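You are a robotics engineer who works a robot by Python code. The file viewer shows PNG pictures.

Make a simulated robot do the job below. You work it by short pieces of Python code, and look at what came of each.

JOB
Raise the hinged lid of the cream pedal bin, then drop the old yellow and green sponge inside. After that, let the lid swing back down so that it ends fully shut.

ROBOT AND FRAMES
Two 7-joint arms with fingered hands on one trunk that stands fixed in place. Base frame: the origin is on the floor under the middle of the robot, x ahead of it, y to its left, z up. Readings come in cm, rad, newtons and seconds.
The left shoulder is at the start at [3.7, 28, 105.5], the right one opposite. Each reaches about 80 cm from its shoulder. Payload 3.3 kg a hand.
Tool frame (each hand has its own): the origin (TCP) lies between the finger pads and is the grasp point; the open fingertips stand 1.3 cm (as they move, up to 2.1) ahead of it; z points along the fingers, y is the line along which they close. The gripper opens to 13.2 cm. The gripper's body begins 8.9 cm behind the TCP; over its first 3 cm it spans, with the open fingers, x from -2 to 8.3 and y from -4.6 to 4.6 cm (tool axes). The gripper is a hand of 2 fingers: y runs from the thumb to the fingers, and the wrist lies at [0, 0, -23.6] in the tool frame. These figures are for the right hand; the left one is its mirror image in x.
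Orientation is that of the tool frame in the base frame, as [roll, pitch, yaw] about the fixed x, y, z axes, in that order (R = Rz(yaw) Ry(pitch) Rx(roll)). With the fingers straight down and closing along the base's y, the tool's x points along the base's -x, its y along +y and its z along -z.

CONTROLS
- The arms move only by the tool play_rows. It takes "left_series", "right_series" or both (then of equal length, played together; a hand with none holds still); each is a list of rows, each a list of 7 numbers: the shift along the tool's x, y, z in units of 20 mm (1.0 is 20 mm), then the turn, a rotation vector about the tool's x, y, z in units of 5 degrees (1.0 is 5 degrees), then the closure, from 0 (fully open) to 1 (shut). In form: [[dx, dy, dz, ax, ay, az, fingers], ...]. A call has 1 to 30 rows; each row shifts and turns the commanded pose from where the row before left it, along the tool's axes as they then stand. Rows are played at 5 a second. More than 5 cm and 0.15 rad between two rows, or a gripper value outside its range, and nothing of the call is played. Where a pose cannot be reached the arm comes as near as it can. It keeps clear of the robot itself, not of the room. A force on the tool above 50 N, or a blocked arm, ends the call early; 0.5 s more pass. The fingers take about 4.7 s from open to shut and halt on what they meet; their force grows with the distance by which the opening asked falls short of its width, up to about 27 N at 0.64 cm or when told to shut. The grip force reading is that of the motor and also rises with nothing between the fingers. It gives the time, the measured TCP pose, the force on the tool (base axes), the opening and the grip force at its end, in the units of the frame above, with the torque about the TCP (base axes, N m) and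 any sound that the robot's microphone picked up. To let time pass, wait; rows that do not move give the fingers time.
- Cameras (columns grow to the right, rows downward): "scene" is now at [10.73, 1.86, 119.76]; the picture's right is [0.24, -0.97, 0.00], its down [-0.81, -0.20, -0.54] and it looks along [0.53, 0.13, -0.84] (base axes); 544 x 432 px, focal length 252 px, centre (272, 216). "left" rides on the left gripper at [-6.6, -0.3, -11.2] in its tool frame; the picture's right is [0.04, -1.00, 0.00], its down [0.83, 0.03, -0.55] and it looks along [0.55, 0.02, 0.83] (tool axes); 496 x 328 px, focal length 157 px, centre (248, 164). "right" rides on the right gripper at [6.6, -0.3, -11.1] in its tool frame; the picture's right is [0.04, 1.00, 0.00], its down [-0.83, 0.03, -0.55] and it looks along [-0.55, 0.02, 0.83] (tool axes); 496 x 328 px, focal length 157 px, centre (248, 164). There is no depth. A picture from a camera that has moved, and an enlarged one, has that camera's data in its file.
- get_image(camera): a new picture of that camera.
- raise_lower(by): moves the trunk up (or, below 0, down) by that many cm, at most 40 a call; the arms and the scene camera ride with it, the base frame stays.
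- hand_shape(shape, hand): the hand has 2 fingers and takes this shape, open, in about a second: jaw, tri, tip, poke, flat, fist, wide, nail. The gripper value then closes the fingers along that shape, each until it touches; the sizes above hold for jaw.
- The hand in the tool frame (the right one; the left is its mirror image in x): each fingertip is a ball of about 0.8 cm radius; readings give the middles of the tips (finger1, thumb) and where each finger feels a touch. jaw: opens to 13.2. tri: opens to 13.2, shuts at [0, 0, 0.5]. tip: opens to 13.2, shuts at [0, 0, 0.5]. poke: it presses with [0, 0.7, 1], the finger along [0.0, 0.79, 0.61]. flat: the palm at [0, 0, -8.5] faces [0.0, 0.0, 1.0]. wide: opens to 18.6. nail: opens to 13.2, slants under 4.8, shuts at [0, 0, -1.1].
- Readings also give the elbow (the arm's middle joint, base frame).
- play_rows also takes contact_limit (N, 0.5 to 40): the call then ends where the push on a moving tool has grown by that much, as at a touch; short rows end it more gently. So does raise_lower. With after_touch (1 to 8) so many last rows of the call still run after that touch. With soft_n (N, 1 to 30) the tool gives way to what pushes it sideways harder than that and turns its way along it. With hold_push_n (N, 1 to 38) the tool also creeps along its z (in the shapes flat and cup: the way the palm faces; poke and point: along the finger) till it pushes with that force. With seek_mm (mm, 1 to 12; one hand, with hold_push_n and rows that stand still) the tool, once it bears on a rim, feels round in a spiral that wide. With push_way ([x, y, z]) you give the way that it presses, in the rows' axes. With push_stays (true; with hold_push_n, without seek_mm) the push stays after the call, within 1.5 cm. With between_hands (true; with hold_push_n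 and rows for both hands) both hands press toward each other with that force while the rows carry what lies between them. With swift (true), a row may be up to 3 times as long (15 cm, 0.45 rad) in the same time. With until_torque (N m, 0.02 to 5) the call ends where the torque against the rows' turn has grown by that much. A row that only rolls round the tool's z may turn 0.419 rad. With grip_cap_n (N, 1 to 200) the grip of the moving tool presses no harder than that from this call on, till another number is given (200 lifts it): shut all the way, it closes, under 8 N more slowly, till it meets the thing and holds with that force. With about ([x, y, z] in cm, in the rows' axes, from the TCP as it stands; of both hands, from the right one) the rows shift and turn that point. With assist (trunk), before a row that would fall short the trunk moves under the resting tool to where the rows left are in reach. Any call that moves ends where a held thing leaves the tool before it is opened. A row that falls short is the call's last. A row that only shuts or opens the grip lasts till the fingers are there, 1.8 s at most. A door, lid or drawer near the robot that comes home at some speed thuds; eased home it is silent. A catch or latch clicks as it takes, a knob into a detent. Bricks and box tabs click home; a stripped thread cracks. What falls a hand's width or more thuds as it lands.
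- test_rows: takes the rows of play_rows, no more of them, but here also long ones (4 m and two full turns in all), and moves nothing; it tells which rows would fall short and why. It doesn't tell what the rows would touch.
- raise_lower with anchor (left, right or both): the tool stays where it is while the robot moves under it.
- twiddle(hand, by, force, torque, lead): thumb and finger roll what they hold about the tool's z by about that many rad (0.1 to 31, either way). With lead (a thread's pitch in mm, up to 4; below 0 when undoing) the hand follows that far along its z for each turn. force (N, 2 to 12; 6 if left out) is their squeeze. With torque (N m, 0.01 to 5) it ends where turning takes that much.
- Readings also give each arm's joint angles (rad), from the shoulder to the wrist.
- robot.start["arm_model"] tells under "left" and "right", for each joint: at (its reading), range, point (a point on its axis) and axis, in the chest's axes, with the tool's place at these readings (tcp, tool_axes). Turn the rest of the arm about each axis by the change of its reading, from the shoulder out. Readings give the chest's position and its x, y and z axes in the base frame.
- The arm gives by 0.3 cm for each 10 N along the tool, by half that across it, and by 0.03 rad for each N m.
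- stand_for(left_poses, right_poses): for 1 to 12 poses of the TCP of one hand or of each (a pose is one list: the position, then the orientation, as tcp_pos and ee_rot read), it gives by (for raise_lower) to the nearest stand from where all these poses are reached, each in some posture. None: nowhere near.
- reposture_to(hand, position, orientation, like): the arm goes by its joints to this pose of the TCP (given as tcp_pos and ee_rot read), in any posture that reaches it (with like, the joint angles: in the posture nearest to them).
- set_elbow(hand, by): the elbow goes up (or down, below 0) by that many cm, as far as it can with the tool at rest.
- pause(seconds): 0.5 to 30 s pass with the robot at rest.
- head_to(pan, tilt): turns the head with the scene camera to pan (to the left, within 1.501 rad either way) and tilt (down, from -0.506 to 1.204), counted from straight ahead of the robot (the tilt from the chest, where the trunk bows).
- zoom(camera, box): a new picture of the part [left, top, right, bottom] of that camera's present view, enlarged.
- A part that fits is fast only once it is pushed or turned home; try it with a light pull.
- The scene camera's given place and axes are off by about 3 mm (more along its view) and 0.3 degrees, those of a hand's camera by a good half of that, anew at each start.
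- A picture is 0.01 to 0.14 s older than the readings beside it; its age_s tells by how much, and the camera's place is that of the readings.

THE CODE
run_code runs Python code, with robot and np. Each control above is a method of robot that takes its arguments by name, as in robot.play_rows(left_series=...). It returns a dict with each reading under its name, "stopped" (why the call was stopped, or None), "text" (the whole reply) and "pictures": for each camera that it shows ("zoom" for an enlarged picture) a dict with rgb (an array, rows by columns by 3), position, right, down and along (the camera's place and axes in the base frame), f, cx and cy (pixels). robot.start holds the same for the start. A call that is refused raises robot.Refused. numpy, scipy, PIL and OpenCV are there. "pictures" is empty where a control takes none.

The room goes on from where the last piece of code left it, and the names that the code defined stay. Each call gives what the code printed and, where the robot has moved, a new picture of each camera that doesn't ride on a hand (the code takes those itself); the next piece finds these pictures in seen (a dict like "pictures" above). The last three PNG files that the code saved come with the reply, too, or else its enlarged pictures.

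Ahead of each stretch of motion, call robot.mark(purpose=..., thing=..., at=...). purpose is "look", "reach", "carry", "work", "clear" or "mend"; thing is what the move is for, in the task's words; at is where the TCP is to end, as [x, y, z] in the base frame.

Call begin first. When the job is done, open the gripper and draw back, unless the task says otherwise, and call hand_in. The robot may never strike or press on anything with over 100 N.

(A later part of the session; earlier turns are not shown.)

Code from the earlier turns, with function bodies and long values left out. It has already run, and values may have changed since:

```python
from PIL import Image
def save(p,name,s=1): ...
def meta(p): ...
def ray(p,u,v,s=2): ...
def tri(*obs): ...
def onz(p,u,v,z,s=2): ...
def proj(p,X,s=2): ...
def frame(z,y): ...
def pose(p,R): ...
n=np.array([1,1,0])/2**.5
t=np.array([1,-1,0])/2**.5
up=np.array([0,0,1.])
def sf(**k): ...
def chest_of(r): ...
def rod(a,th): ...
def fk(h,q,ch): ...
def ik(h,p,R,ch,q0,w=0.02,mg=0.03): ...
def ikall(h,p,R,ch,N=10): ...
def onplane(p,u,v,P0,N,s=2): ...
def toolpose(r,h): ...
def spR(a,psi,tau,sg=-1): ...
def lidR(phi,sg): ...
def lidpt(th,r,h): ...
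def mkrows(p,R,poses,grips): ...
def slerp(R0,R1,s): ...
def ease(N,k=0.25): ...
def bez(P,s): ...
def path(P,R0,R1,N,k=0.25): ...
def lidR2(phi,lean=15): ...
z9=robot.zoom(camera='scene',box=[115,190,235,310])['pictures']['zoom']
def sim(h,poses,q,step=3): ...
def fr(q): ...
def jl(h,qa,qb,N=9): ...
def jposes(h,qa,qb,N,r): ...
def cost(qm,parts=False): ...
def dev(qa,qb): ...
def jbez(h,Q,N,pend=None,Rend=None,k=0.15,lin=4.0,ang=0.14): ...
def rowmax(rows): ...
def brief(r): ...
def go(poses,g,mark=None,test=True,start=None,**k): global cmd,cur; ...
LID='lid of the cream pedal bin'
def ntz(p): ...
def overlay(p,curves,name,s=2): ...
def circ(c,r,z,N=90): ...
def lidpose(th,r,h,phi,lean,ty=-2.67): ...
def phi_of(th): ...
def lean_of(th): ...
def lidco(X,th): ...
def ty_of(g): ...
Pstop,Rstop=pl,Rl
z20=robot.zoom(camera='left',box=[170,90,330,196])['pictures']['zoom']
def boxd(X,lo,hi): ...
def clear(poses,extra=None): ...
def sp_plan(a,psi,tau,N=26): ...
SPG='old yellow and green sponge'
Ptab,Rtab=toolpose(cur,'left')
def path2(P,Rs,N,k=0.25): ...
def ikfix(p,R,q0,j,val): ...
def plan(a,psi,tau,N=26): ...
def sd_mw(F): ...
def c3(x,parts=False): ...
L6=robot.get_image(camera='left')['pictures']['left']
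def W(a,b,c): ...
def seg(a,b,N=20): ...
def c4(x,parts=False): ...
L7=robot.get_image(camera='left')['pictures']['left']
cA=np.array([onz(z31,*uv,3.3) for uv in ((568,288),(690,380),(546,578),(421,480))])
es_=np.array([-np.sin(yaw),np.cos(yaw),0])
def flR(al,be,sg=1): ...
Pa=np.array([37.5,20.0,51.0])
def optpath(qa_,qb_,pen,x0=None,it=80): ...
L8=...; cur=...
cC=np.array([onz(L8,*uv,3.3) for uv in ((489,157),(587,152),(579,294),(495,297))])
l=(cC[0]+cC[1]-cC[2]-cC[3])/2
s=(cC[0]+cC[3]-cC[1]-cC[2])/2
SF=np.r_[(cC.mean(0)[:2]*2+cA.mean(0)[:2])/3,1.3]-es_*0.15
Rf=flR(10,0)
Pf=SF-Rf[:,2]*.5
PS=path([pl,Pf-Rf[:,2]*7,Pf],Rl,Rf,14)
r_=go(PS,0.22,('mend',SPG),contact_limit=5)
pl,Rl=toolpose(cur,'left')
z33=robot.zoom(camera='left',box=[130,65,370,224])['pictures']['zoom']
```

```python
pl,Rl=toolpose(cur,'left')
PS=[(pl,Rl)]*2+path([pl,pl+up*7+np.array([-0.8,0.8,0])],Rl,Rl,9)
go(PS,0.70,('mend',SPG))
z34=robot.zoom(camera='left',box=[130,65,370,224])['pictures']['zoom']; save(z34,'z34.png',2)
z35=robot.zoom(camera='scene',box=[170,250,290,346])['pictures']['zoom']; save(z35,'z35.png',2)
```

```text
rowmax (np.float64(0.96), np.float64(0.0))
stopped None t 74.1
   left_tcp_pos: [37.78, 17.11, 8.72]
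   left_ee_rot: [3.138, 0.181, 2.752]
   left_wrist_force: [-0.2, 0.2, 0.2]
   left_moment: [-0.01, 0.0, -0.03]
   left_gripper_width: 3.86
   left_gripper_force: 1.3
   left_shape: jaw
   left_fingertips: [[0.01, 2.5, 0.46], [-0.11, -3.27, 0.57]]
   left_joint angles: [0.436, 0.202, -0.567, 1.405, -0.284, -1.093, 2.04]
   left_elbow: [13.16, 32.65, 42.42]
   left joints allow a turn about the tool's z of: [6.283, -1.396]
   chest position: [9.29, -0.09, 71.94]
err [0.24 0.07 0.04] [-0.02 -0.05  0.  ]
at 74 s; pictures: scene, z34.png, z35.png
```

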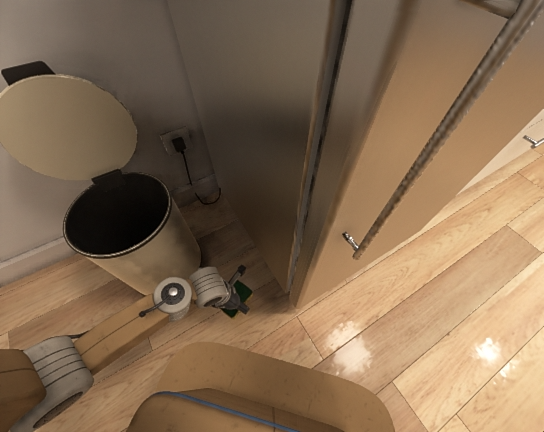

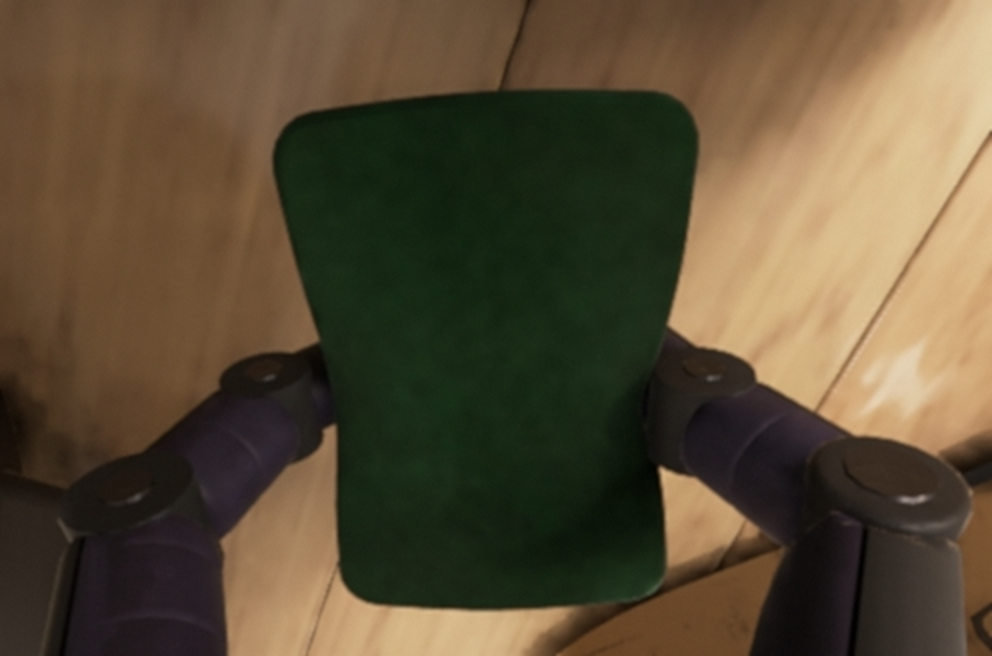

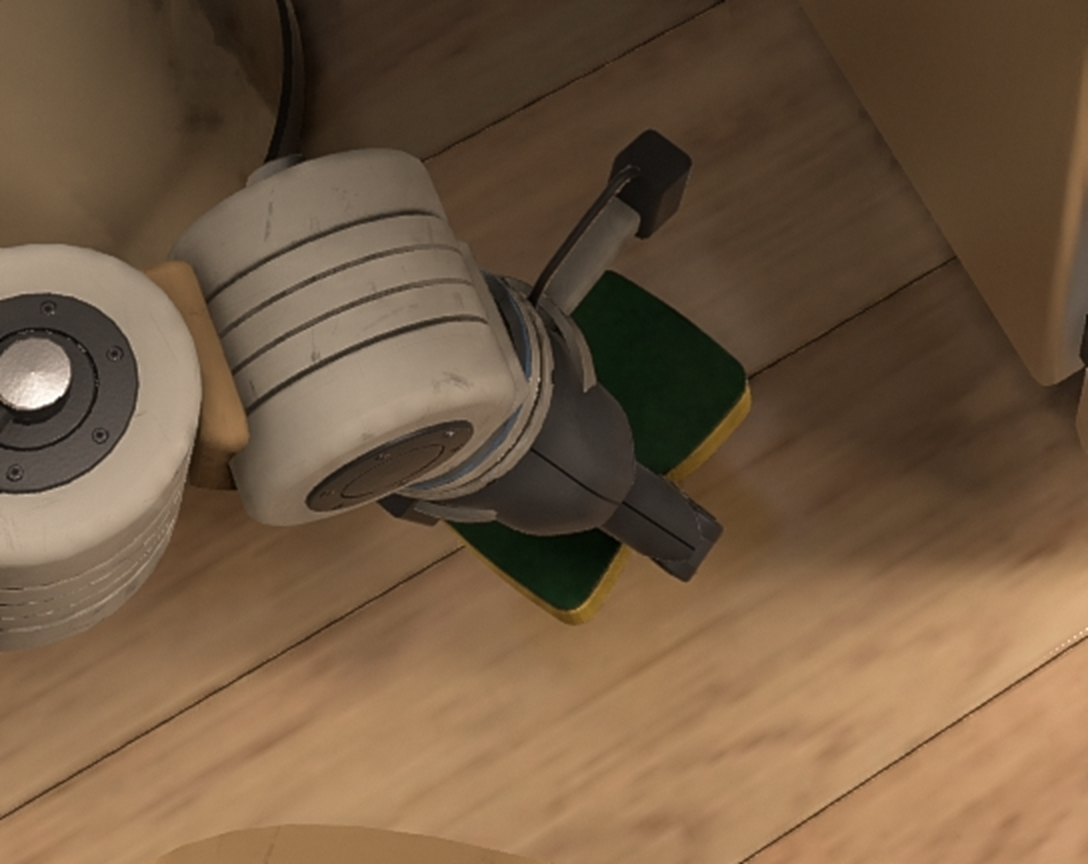

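```python
robot.mark(purpose='carry',thing=SPG,at=[37.8,17.1,31.2])
cur=robot.raise_lower(by=22.5); brief(cur)
ch=chest_of(cur); pl,Rl=toolpose(cur,'left'); ql=np.array(cur['left_joint angles'])
z36=robot.zoom(camera='left',box=[130,65,370,224])['pictures']['zoom']; save(z36,'z36.png',2)
Cb=np.array([45.7,45.7])
def rimclear(poses,X):
    out=[]
    for p,R in poses:
        Y=p+X@R.T; rr=np.hypot(Y[:,0]-Cb[0],Y[:,1]-Cb[1])
        out.append([np.hypot(rr-11.9,np.maximum(0,Y[:,2]-35.2)).min()-.5,(76.5-Y@n).min()])
    return np.array(out)
XS=np.array([[a,b,c] for a in (-5,-2.5,0,2.5,5) for b in (-3.5,0,3.5) for c in (2.6,-2)]+[[0,s*6.5,-5] for s in (1,-1)]+[[-8.3,0,-10],[0,4.6,-10],[0,-4.6,-10]])
Rd=lidR2(70,14); Pd=np.array([45.6,45.6,33.5])
PS=path([pl,pl+[0.5,3,17],[44.5,43,55],Pd],Rl,Rd,28)
print(rimclear(PS,XS).T); print([tuple(int(x) for x in np.round(p)) for p,R in PS[::3]])
print(robot.test_rows(left_series=mkrows(pl,Rl,PS,[.7]*30))['text'])
```

```text
stopped None t 77.4
   left_tcp_pos: [37.8, 17.01, 31.26]
   left_ee_rot: [3.135, 0.176, 2.749]
   left_wrist_force: [-0.3, 0.2, 0.3]
   left_moment: [0.0, 0.02, 0.01]
   left_gripper_width: 3.68
   left_gripper_force: 2.4
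   left_shape: jaw
   left_fingertips: [[-0.04, 2.31, 0.48], [0.02, -3.1, 0.39]]
   left_joint angles: [0.22, -0.098, -0.241, 1.185, 0.126, -1.08, 1.302]
   left_elbow: [9.95, 24.56, 65.36]
   chest position: [3.74, 0.11, 94.56]
[[10.87 10.85 10.87 10.96 11.18 10.89  9.75  8.71  7.86  7.29  7.04  7.15
   7.57  7.69  7.7   7.02  6.47  6.08  5.83  5.71  4.89  4.32  4.26  4.62
   4.02  3.61  3.47  3.45]
 [32.08 31.97 31.77 31.43 30.91 30.21 29.32 28.3  27.14 25.87 24.49 23.02
  21.46 19.85 18.19 16.53 14.9  13.36 11.97 10.76  9.76  8.97  8.39  8.01
   7.78  7.61  7.49  7.45]]
[(38, 17, 31), (38, 18, 34), (39, 20, 39), (40, 24, 44), (41, 29, 46), (42, 35, 47), (44, 40, 45), (45, 44, 40), (45, 45, 35), (46, 46, 34)]
every row is in reach
left fingertips at the last pose, as now bent (base frame): [[47.2, 47.2, 33.6], [43.6, 43.6, 31.8]]
at 77 s; pictures: scene, z36.png
```

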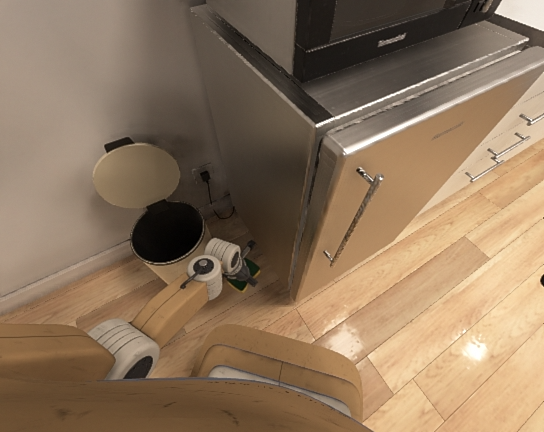

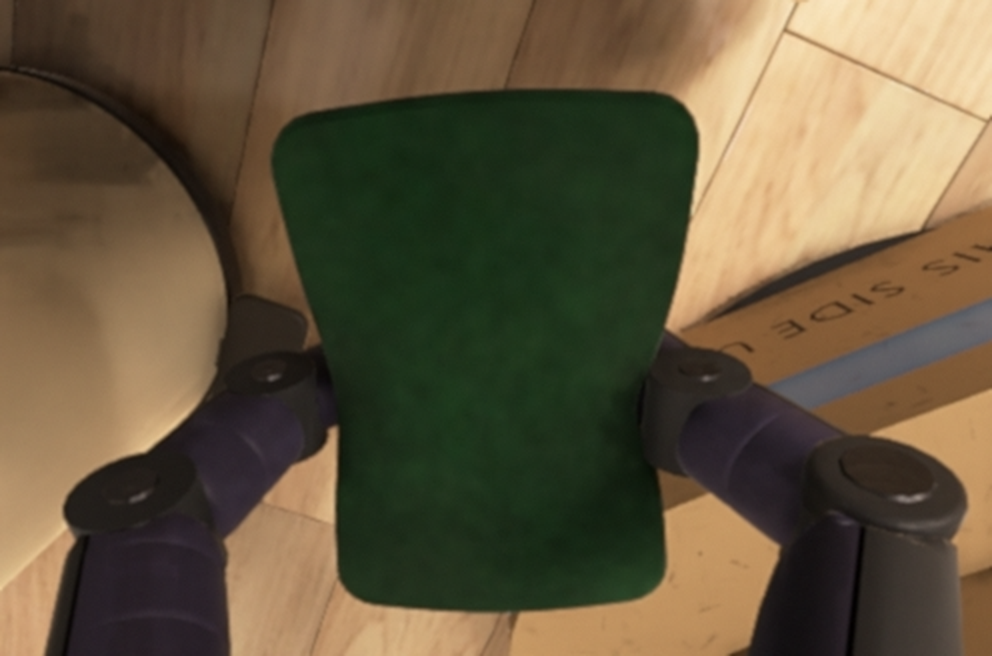

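```python
go(PS,0.70,('carry',SPG))
L9=robot.get_image(camera='left')['pictures']['left']; save(L9,'l9.png',2)
z37=robot.zoom(camera='scene',box=[55,110,255,310])['pictures']['zoom']; save(z37,'z37.png',2)
```

```text
rowmax (np.float64(1.98), np.float64(0.023))
stopped None t 83.5
   left_tcp_pos: [45.4, 45.58, 33.36]
   left_ee_rot: [2.791, 0.231, 2.278]
   left_wrist_force: [-0.3, 0.7, 0.8]
   left_moment: [0.0, -0.04, -0.02]
   left_gripper_width: 3.99
   left_gripper_force: 0.4
   left_shape: jaw
   left_fingertips: [[0.01, 2.57, 0.66], [-0.04, -3.24, 0.49]]
   left_joint angles: [0.394, 0.112, 0.555, 0.969, -0.208, -0.824, 0.36]
   left_elbow: [14.24, 33.03, 66.65]
   left joints allow a turn about the tool's z of: [5.934, -5.061]
   chest position: [3.89, -0.02, 94.47]
err [-0.2  -0.02 -0.14] [-0.37  0.29  0.29]
at 83 s; pictures: scene, l9.png, z37.png
```

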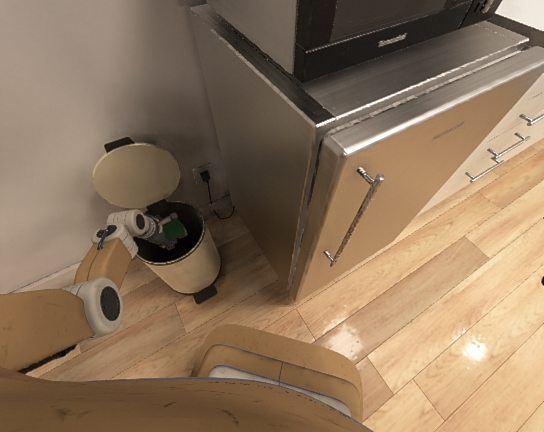

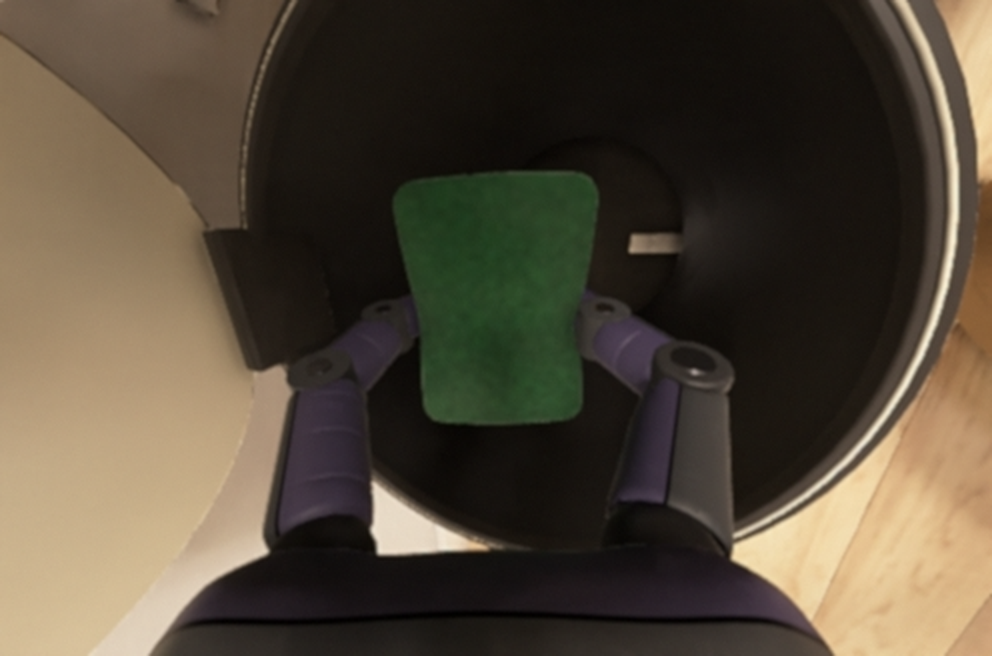

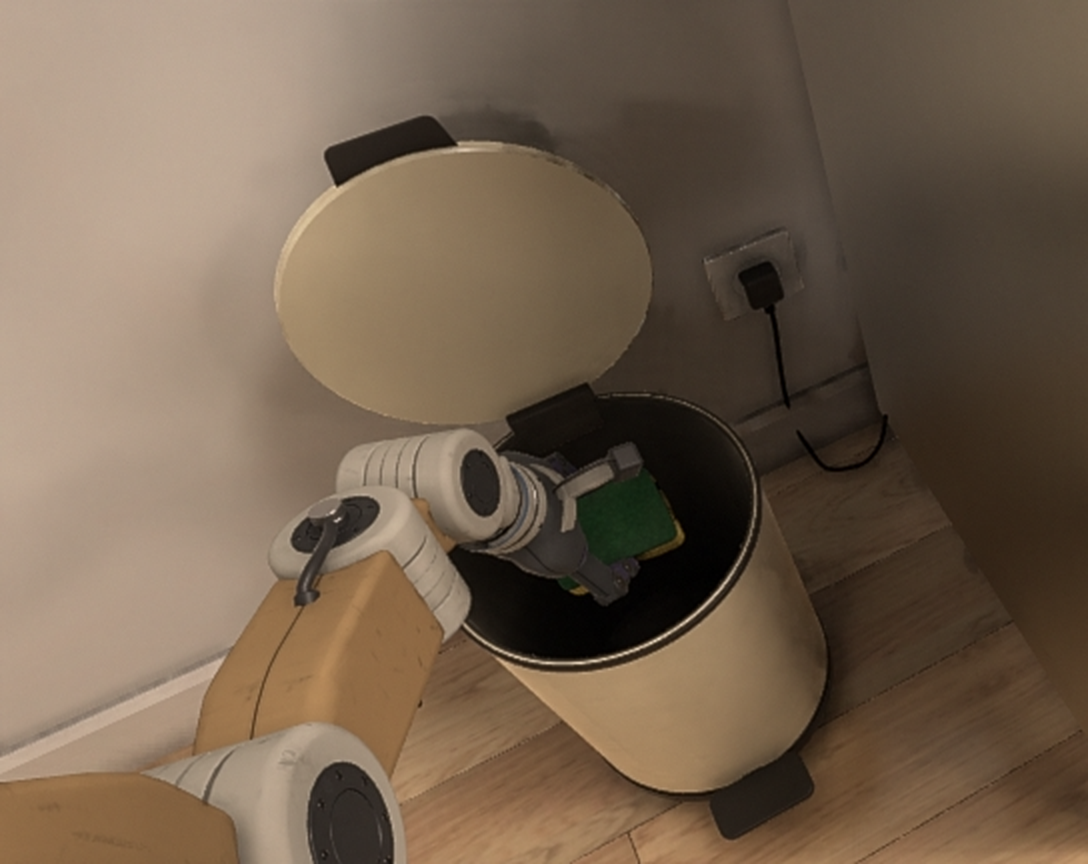

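```python
pl,Rl=toolpose(cur,'left')
go([(pl,Rl)]*2,0.38,('clear',SPG))
L10=robot.get_image(camera='left')['pictures']['left']; save(L10,'l10.png',2)
z38=robot.zoom(camera='left',box=[230,60,380,170])['pictures']['zoom']
Image.fromarray((255*(z38['rgb']/255.)**0.55).astype('uint8')).resize((992,656)).save('z38.png')
```

```text
rowmax (np.float64(0.0), np.float64(0.0))
stopped None t 84.6
   left_tcp_pos: [45.45, 45.62, 33.38]
   left_ee_rot: [2.791, 0.231, 2.278]
   left_wrist_force: [1.6, -0.1, 0.5]
   left_mean force: [-0.1, -0.1, 0.23]
   left_moment: [-0.01, 0.01, -0.04]
   left_gripper_width: 8.14
   left_gripper_force: 0.1
   left_shape: jaw
   left_fingertips: [[0.0, 4.87, 0.54], [-0.04, -4.94, 0.47]]
   left_joint angles: [0.396, 0.113, 0.555, 0.967, -0.208, -0.824, 0.358]
   left_elbow: [14.46, 32.81, 66.9]
   left joints allow a turn about the tool's z of: [5.934, -5.061]
   chest position: [3.9, -0.02, 94.47]
   heard: thud
err [0.05 0.04 0.02] [0. 0. 0.]
at 85 s; pictures: scene, l10.png, z38.png
```

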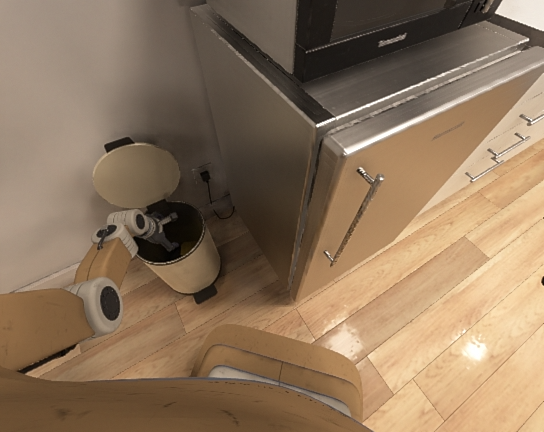

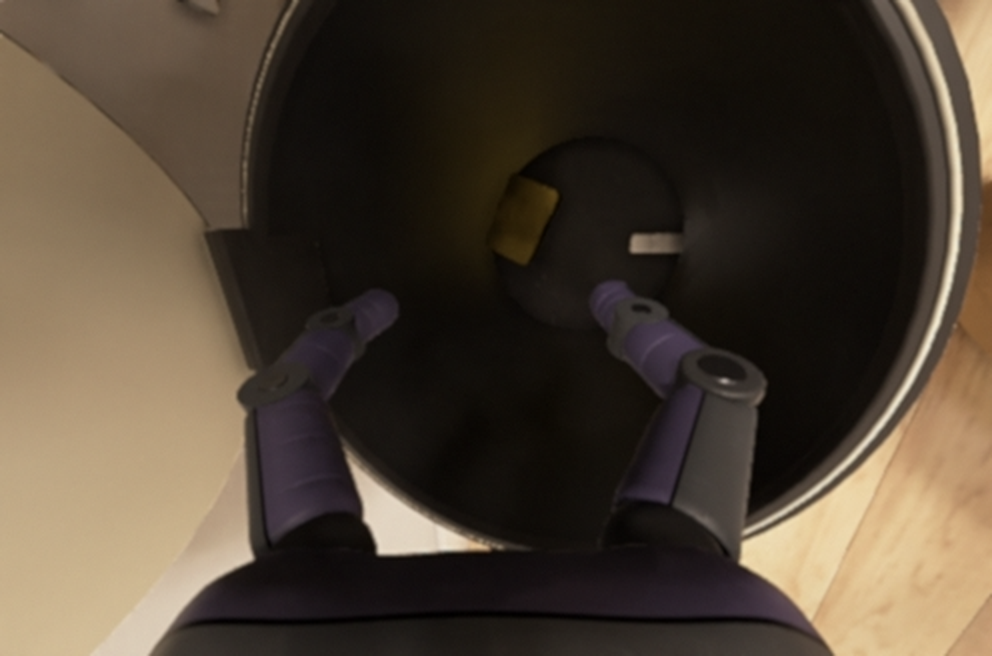

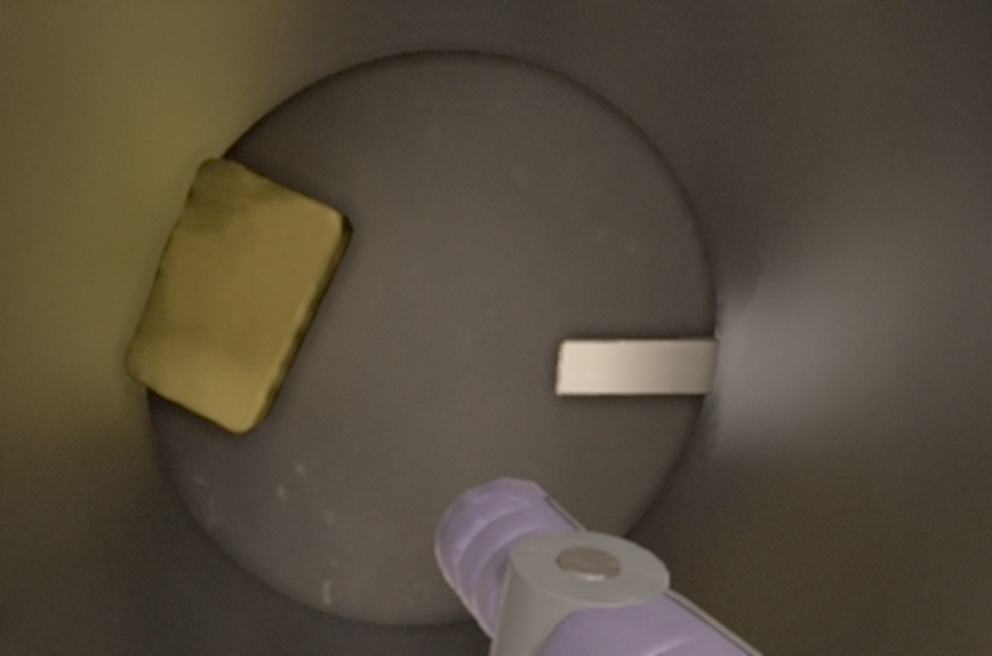

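```python
for nm,o in (('tipR',tri((z20,506,146),(z37,431,117),(L6,824,325))),('tipL',tri((z20,518,598),(z37,325,152),(L6,882,321),(L7,754,460))),('rootR',tri((z20,561,103),(z37,455,145),(L6,814,316))),('rootL',tri((z20,567,565),(z37,338,184),(L6,881,309),(L7,755,448)))):
    print(nm,ntz(o[0]),o[1],lidco(o[0],94.5))
for f in ([0.07,2.81,.46],[.05,-2.83,.47]): print(ntz(Ptab+Rtab@f),lidco(Ptab+Rtab@f,94.5))
print('thumb at stop',lidco(Pstop+Rstop@[0.02,-1.8,.53],94.5))
print('hinge block',[ntz(onplane(L10,*uv,t*tt,t)) for uv,tt in (((205,229),3.55),((252,369),-3.55))], tri((L10,205,229),(z37,588,383)), tri((L10,252,369),(z37,506,417)))
print(ntz(tri((L10,205,229),(z37,588,383))[0]),ntz(tri((L10,252,369),(z37,506,417))[0]))
```

```text
tipR [79.35  3.14 61.61] [0.07 0.18 0.24] [26.29 -0.12  3.14]
tipL [79.4  -3.28 61.57] [0.07 0.23 0.16 0.19] [26.25 -0.06 -3.28]
rootR [79.03  3.69 59.63] [0.04 0.07 0.05] [24.28 -0.28  3.69]
rootL [78.99 -3.77 59.56] [0.09 0.15 0.1  0.11] [24.21 -0.31 -3.77]
[82.56  0.04 62.6 ] [27.52  3.01  0.04]
[77.08  0.07 61.24] [25.73 -2.34  0.07]
thumb at stop [26.03 -0.96  0.21]
hinge block [array([37.09,  3.55, 57.44]), array([77.29, -3.55, 35.67])] (array([56.99, 52.23, 35.74]), array([0.05, 0.05])) (array([52.21, 57.24, 35.63]), array([0.03, 0.03]))
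[77.23  3.37 35.74] [77.39 -3.56 35.63]
at 85 s; pictures: none, as the robot has not moved
```

```python
H=n*77.05+up*34.95
ch=chest_of(cur); pl,Rl=toolpose(cur,'left')
print(lidco(W(79.38,0,61.6),93.8))
Pc,Rc=lidpose(93.8,26.2,2.6,78,15,+2.6); print(ntz(Pc))
PS=path([pl,W(62.5,0,62),W(78.5,0,77),Pc],Rl,Rc,24)
def lidclear(poses):
    X=np.array([[0,2.6,.5],[0,4.3,-1.1],[0,5.4,-4.8],[0,-2.7,.5],[0,4.6,-10]]); out=[]
    for p,R in poses:
        c=np.array([lidco(p+R@x,93.8) for x in X]); out.append((np.hypot(np.maximum(0,c[:,0]-27),np.maximum(0,np.abs(c[:,1]-0.3)-0.55))-.85).min())
    return np.array(out)
print(lidclear(PS)); print([tuple(np.round(ntz(p)[[0,2]],1).tolist()) for p,R in PS])
if lidclear(PS).min()>0.7:
    go(PS,0.72,('reach',LID))
    z39=robot.zoom(camera='left',box=[170,90,330,196])['pictures']['zoom']; save(z39,'z39.png',2)
    z40=robot.zoom(camera='scene',box=[55,110,255,310])['pictures']['zoom']; save(z40,'z40.png',2)
    pl,Rl=toolpose(cur,'left')
    for f in cur['left_fingertips']: print(lidco(pl+Rl@np.array(f),93.8))
```

```text
[26.75  0.56 -0.  ]
[78.74 -0.13 60.85]
[7.93 8.04 8.18 8.32 8.41 8.44 8.39 8.24 8.   7.67 7.23 6.67 5.99 5.18
 4.71 4.66 4.59 4.85 4.43 2.82 1.42 0.82 0.87 0.9 ]
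[(64.4, 33.7), (64.3, 34.6), (64.3, 36.0), (64.2, 37.9), (64.3, 40.0), (64.4, 42.3), (64.6, 44.7), (64.9, 47.0), (65.2, 49.3), (65.7, 51.6), (66.3, 53.8), (67.0, 56.1), (67.8, 58.3), (68.7, 60.4), (69.8, 62.5), (71.1, 64.4), (72.7, 66.1), (74.7, 67.3), (76.9, 67.0), (78.1, 65.3), (78.5, 63.5), (78.7, 62.1), (78.7, 61.2), (78.7, 60.9)]
rowmax (np.float64(2.34), np.float64(0.007))
stopped None t 90.2
   left_tcp_pos: [55.71, 55.78, 60.78]
   left_ee_rot: [2.916, 0.255, 2.299]
   left_wrist_force: [1.6, 0.2, 0.1]
   left_moment: [0.0, 0.0, 0.0]
   left_gripper_width: 3.62
   left_gripper_force: 0.1
   left_shape: jaw
   left_fingertips: [[-0.06, 2.56, 0.5], [0.01, -2.69, 0.47]]
   left_joint angles: [1.014, 0.384, 0.658, 0.955, -0.374, -1.607, 0.389]
   left_elbow: [26.6, 40.64, 78.55]
   left joints allow a turn about the tool's z of: [4.363, -4.189]
   chest position: [3.81, 0.14, 94.55]
err [ 0.13  0.01 -0.07] [ 0.37 -0.34  0.04]
[26.16  2.66  0.14]
[24.7  -2.38  0.06]
at 90 s; pictures: scene, z39.png, z40.png
```

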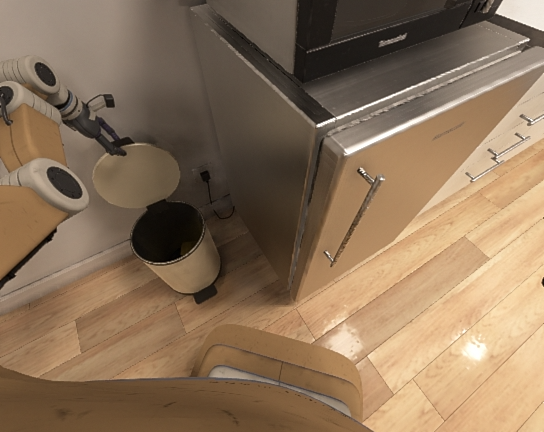

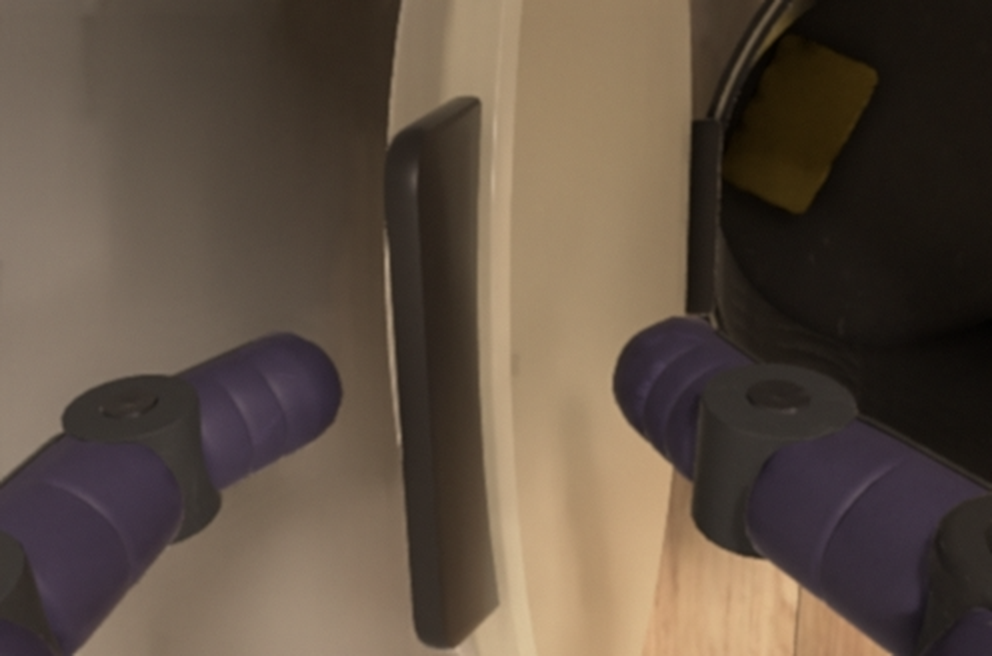

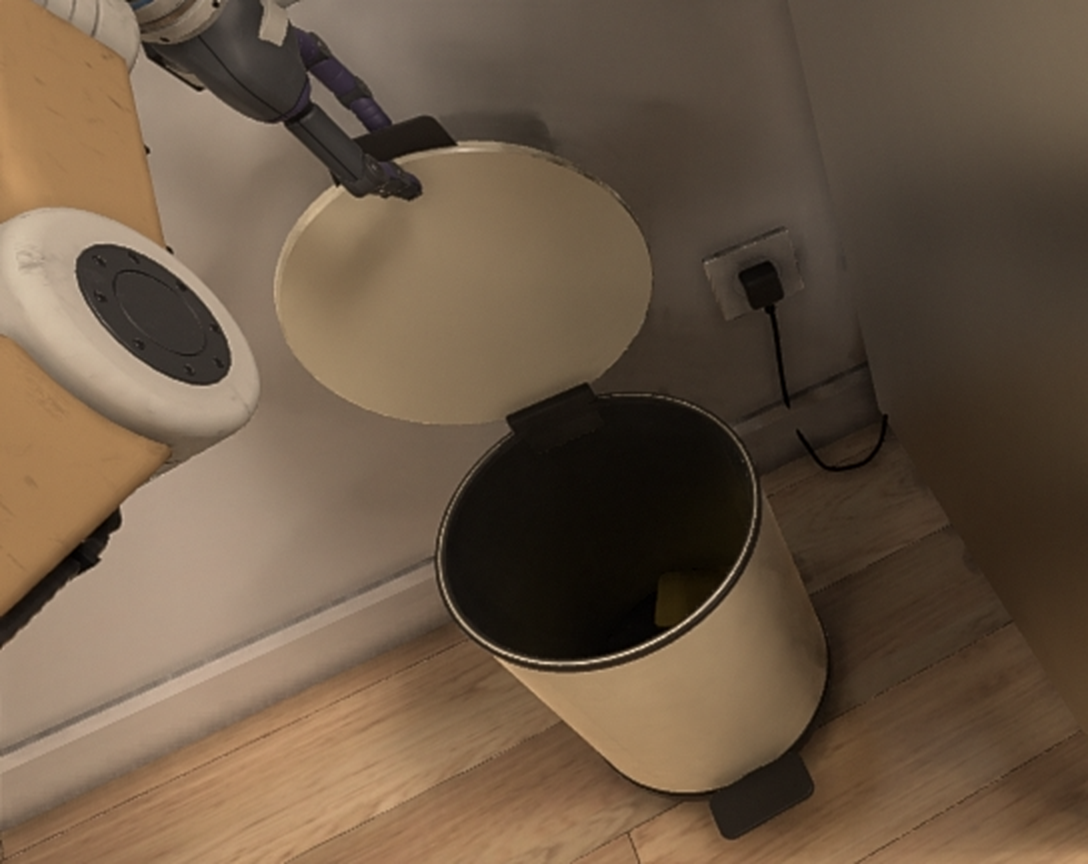

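```python
def closepose(th):
    phi=np.interp(th,[-2,0,25,45,60,72,80,89.5],[26,26,33,45,58.5,69,74.5,78.3])
    r=min(np.interp(th,[0,15,60],[26.2,26.0,25.9]),np.interp(th,[78,89.5],[26.05,25.85])-5.25*np.sin(np.radians(max(0,th-phi))))
    if th<=72: r=np.interp(th,[0,15,60,72],[26.2,26.0,25.9,25.78])
    return lidpose(th,r,-0.5,phi,np.interp(th,[0,50,89.5],[24,18,15]),-2.69)
print(closepose(89.5)[0]-pl)
ths=89.5-(89.5-35)*ease(30,0.25)
PS=[closepose(th) for th in ths]
print([round(float(np.linalg.norm((p+R@[0,2.56,.5]-H))),2) for p,R in PS])
go(PS,0.72,('work',LID))
z41=robot.zoom(camera='left',box=[170,90,330,196])['pictures']['zoom']; save(z41,'z41.png',2)
z42=robot.zoom(camera='scene',box=[85,140,255,310])['pictures']['zoom']; save(z42,'z42.png',2)
```

```text
[-0.03  0.08  0.01]
[26.27, 26.28, 26.3, 26.33, 26.36, 26.4, 26.44, 26.48, 26.48, 26.48, 26.48, 26.48, 26.48, 26.47, 26.47, 26.47, 26.45, 26.44, 26.42, 26.41, 26.39, 26.38, 26.35, 26.27, 26.21, 26.14, 26.09, 26.06, 26.03, 26.02]
rowmax (np.float64(1.03), np.float64(0.035))
stopped None t 97.7
   left_tcp_pos: [39.8, 40.19, 51.88]
   left_ee_rot: [2.228, 0.22, 2.079]
   left_wrist_force: [0.9, -0.5, 0.5]
   left_moment: [-0.01, 0.03, 0.02]
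   left_gripper_width: 3.89
   left_gripper_force: 0.1
   left_shape: jaw
   left_fingertips: [[-0.04, 2.71, 0.45], [-0.03, -2.7, 0.42]]
   left_touch: [-, [0.02, -1.95, 0.41]]
   left_joint angles: [-0.291, 0.037, 0.15, 2.089, 0.157, -0.724, 0.384]
   left_elbow: [-4.74, 29.54, 66.93]
   left joints allow a turn about the tool's z of: [3.84, -1.222]
   chest position: [3.79, -0.03, 94.47]
err [-0.26 -0.11  0.07] [-0.43  0.15 -0.33]
at 98 s; pictures: scene, z41.png, z42.png
```

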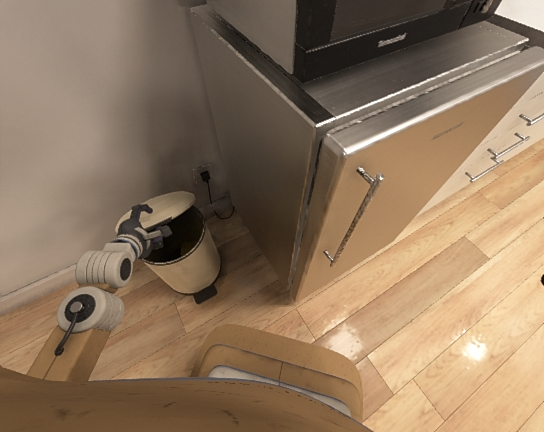

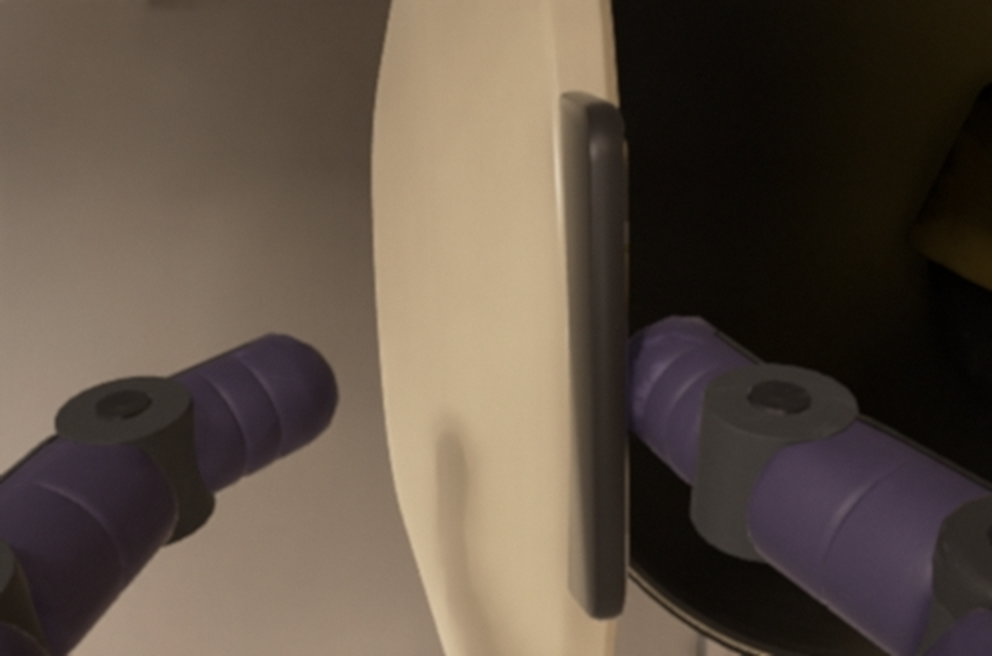

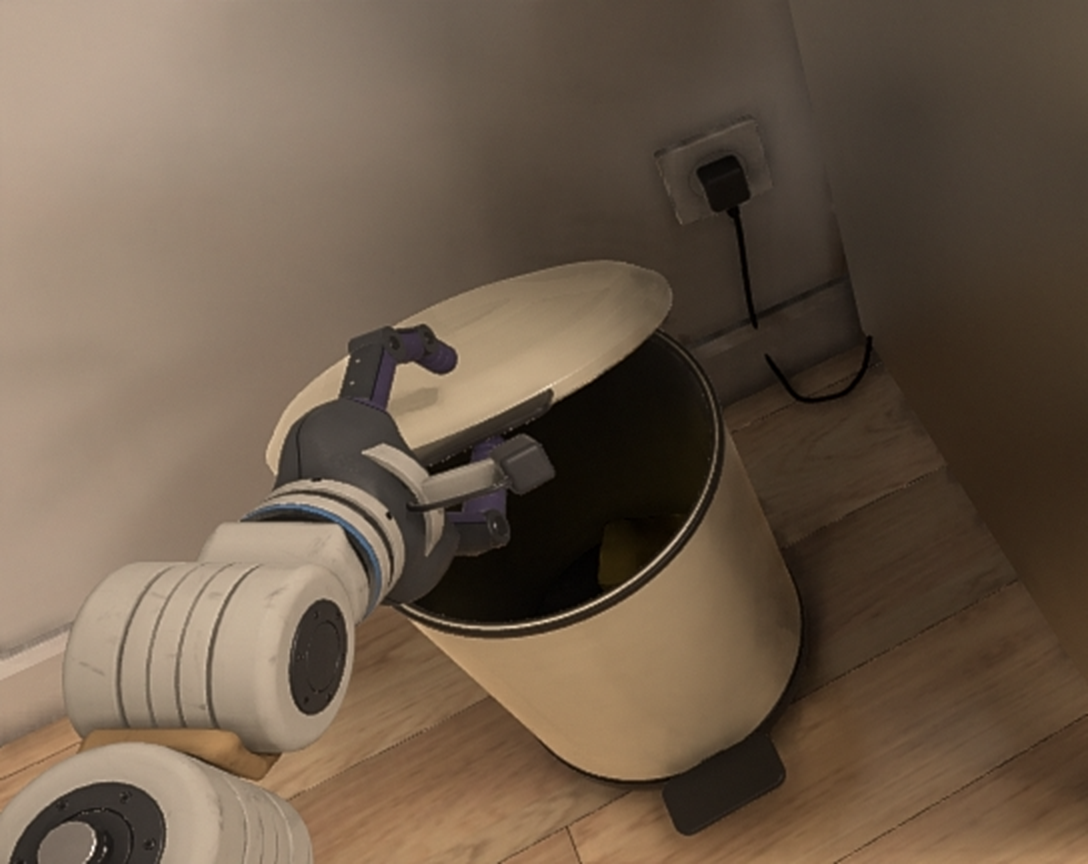

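```python
N=24; x=(np.arange(N)+.5)/N; v=np.sin(np.minimum(1,x/0.2)*np.pi/2)*np.interp(x,[0,0.4,0.75,1],[1,1,0.3,0.12]); e=np.cumsum(v)/v.sum()
ths=35-36.6*e; print(ths)
go([closepose(th) for th in ths],0.72,('work',LID))
z43=robot.zoom(camera='left',box=[170,90,330,196])['pictures']['zoom']; save(z43,'z43.png',2)
z44=robot.zoom(camera='scene',box=[115,190,235,310])['pictures']['zoom']; save(z44,'z44.png',2)
```

```text
[34.59 33.41 31.58 29.3  26.8  24.29 21.79 19.28 16.77 14.26 11.94  9.83
  7.93  6.24  4.76  3.48  2.42  1.56  0.84  0.21 -0.36 -0.85 -1.26 -1.6 ]
rowmax (np.float64(1.14), np.float64(0.027))
stopped None t 103.0
   left_tcp_pos: [36.38, 36.97, 36.41]
   left_ee_rot: [1.988, 0.179, 1.98]
   left_wrist_force: [0.0, -0.4, 0.0]
   left_moment: [-0.02, 0.0, 0.0]
   left_gripper_width: 3.82
   left_gripper_force: 0.0
   left_shape: jaw
   left_fingertips: [[-0.04, 2.71, 0.45], [-0.01, -2.69, 0.53]]
   left_joint angles: [-0.187, -0.045, 0.079, 1.187, 0.237, 0.314, 0.354]
   left_elbow: [-2.03, 26.83, 65.89]
   left joints allow a turn about the tool's z of: [4.887, -1.396]
   chest position: [3.78, -0.05, 94.47]
err [0.01 0.31 0.07] [ 0.06 -0.1   0.28]
at 103 s; pictures: scene, z43.png, z44.png
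```

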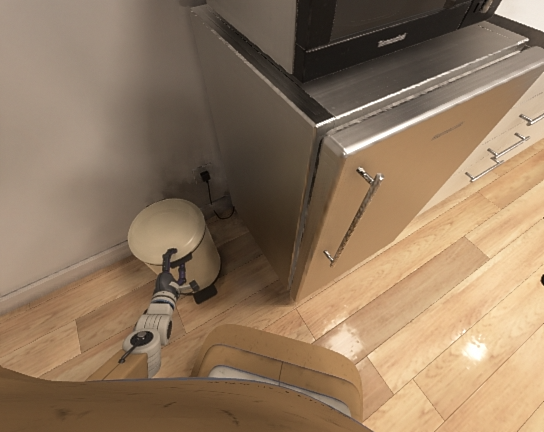

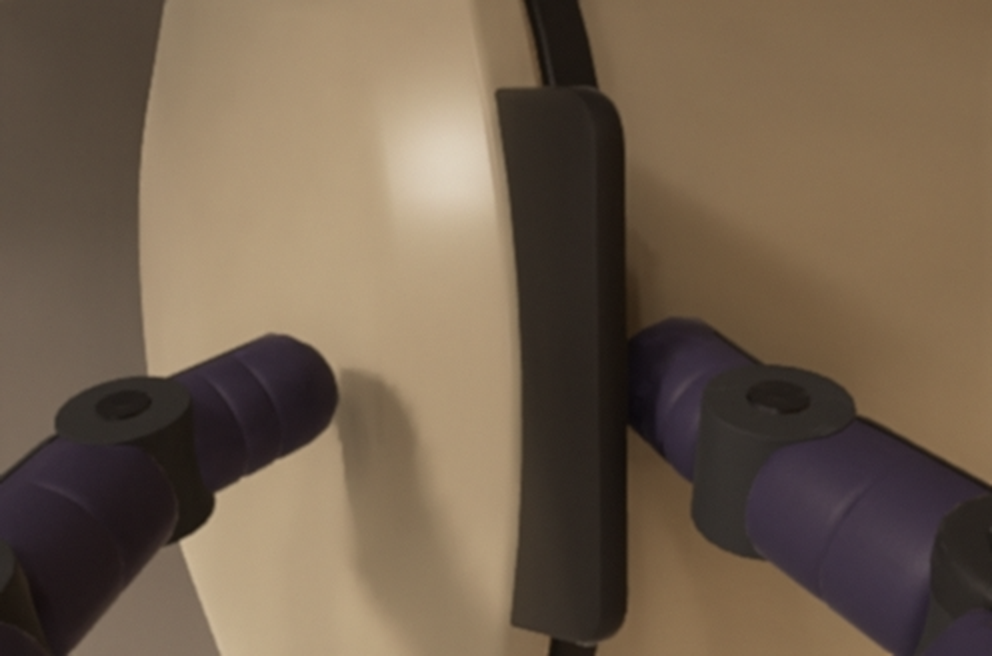

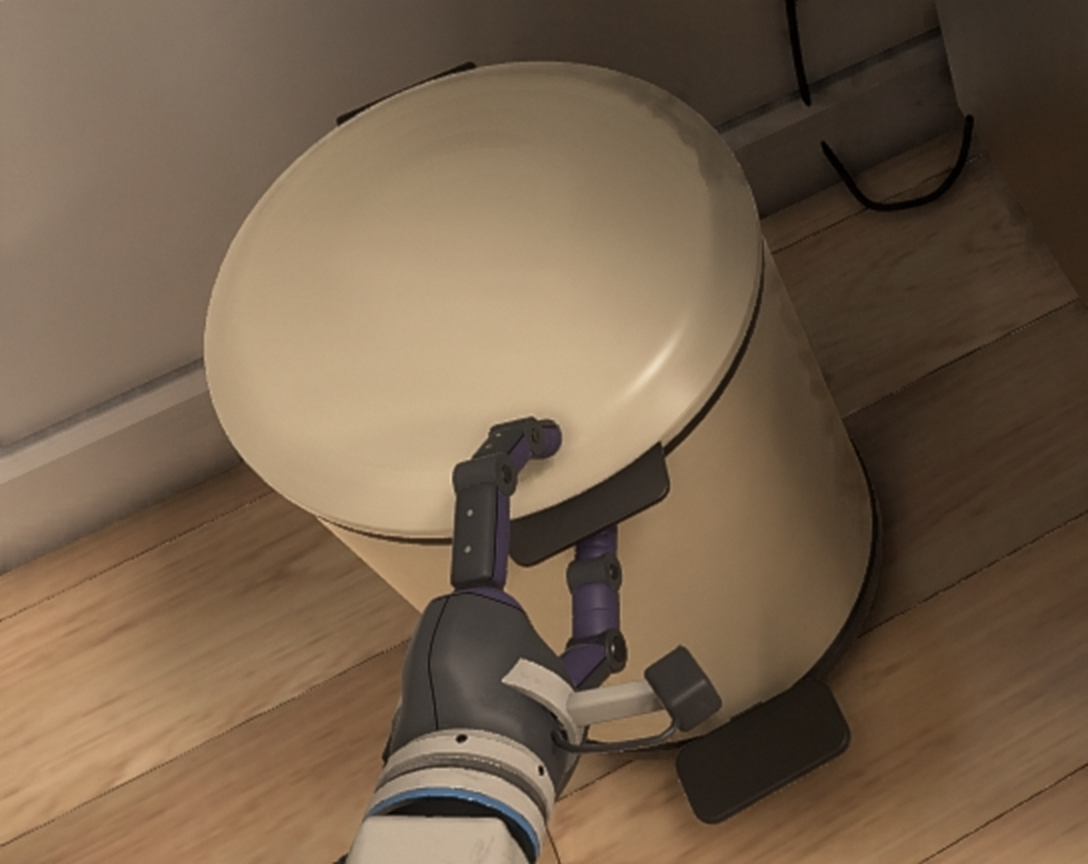

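```python
ch=chest_of(cur); pl,Rl=toolpose(cur,'left')
PS=path([pl,pl-n*7-t*1.5-up*0.6,W(42,-7,38),W(41,-12,44)],Rl,lidR2(30,28),18)
for p,R in PS[:8]: print(ntz(p+R@[0,-2.69,.5]))
go(PS,[0.72]*2+[0]*16,('clear',LID),grip_cap_n=200)
z45=robot.zoom(camera='scene',box=[115,190,235,310])['pictures']['zoom']
Image.fromarray(np.hstack([z9['rgb'],z45['rgb']]).astype('uint8')).save('cmp.png')
L11=robot.get_image(camera='left')['pictures']['left']
u,v=proj(L11,W(56,0,35.5),1); print(u,v)
z46=robot.zoom(camera='left',box=[int(max(0,u-110)),int(max(0,v-73)),int(u+110),int(v+73)])['pictures']['zoom']; save(z46,'z46.png',2)
print(cur['right_gripper_width'],cur['right_tcp_pos'])
```

```text
[50.88 -0.26 33.77]
[50.24 -0.41 33.73]
[49.26 -0.71 33.7 ]
[48.1  -1.15 33.73]
[46.91 -1.73 33.84]
[45.8  -2.42 34.05]
[44.78 -3.2  34.37]
[43.87 -4.06 34.8 ]
rowmax (np.float64(1.31), np.float64(0.007))
stopped None t 106.9
   left_tcp_pos: [20.61, 37.32, 43.89]
   left_ee_rot: [2.045, 0.232, 1.923]
   left_wrist_force: [0.2, -0.1, 0.1]
   left_moment: [0.0, -0.01, 0.01]
   left_gripper_width: 13.15
   left_gripper_force: 0.0
   left_shape: jaw
   left_fingertips: [[0.0, 7.38, 0.51], [0.01, -7.48, 0.48]]
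   left_joint angles: [-0.799, 0.023, 0.093, 1.742, 0.145, 0.309, 0.476]
   left_elbow: [-16.86, 28.73, 75.68]
   left joints allow a turn about the tool's z of: [3.84, -1.745]
   chest position: [3.57, 0.0, 94.55]
err [ 0.1  -0.16 -0.11] [ 0.21  0.24 -0.13]
246.13887492259283 86.96392167341823
13.18 [22.14, -21.78, 95.07]
at 107 s; pictures: scene, cmp.png, z46.png
```

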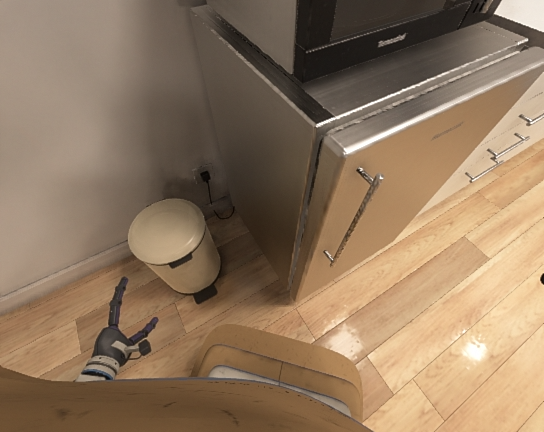

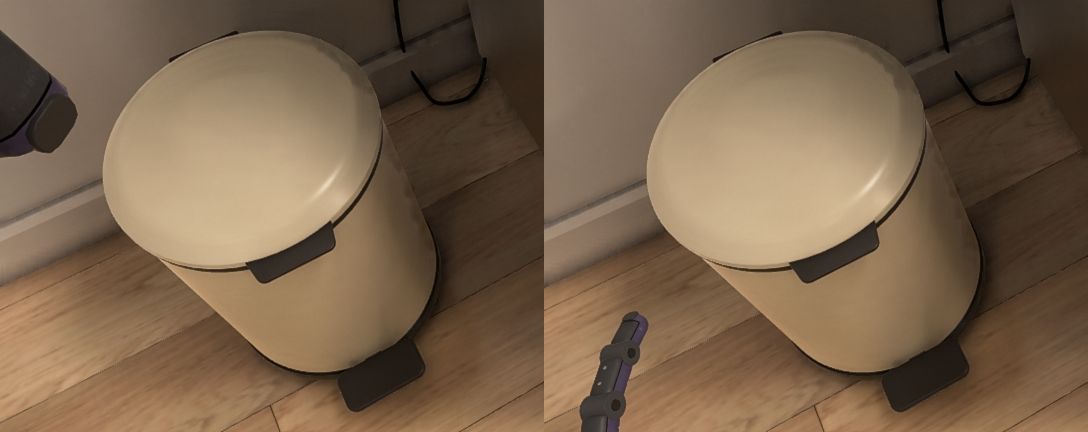

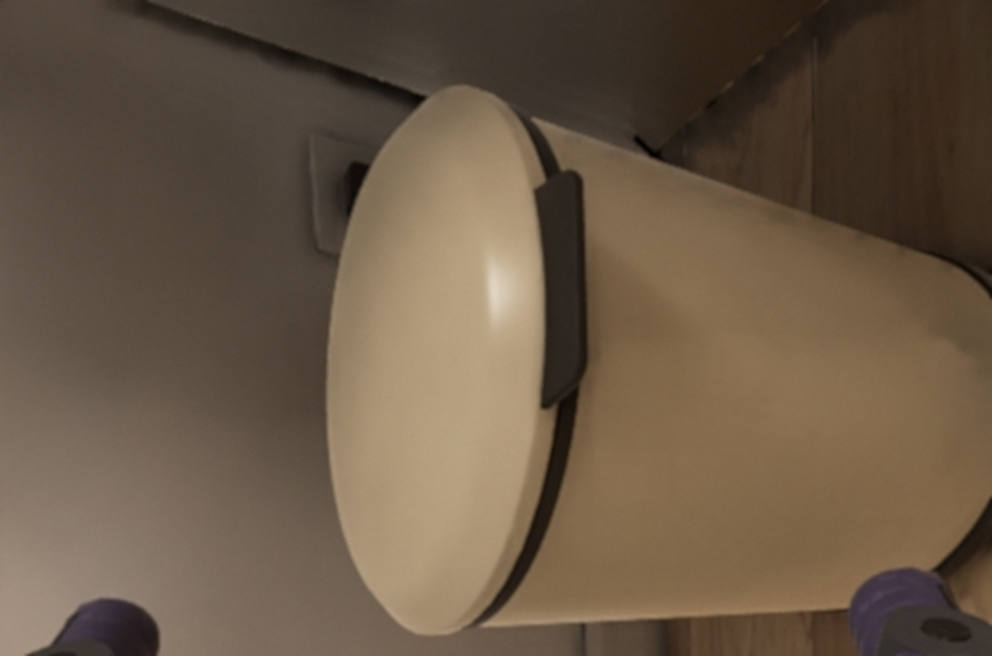

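Request:
hand_in()

```text
Handed in.
```

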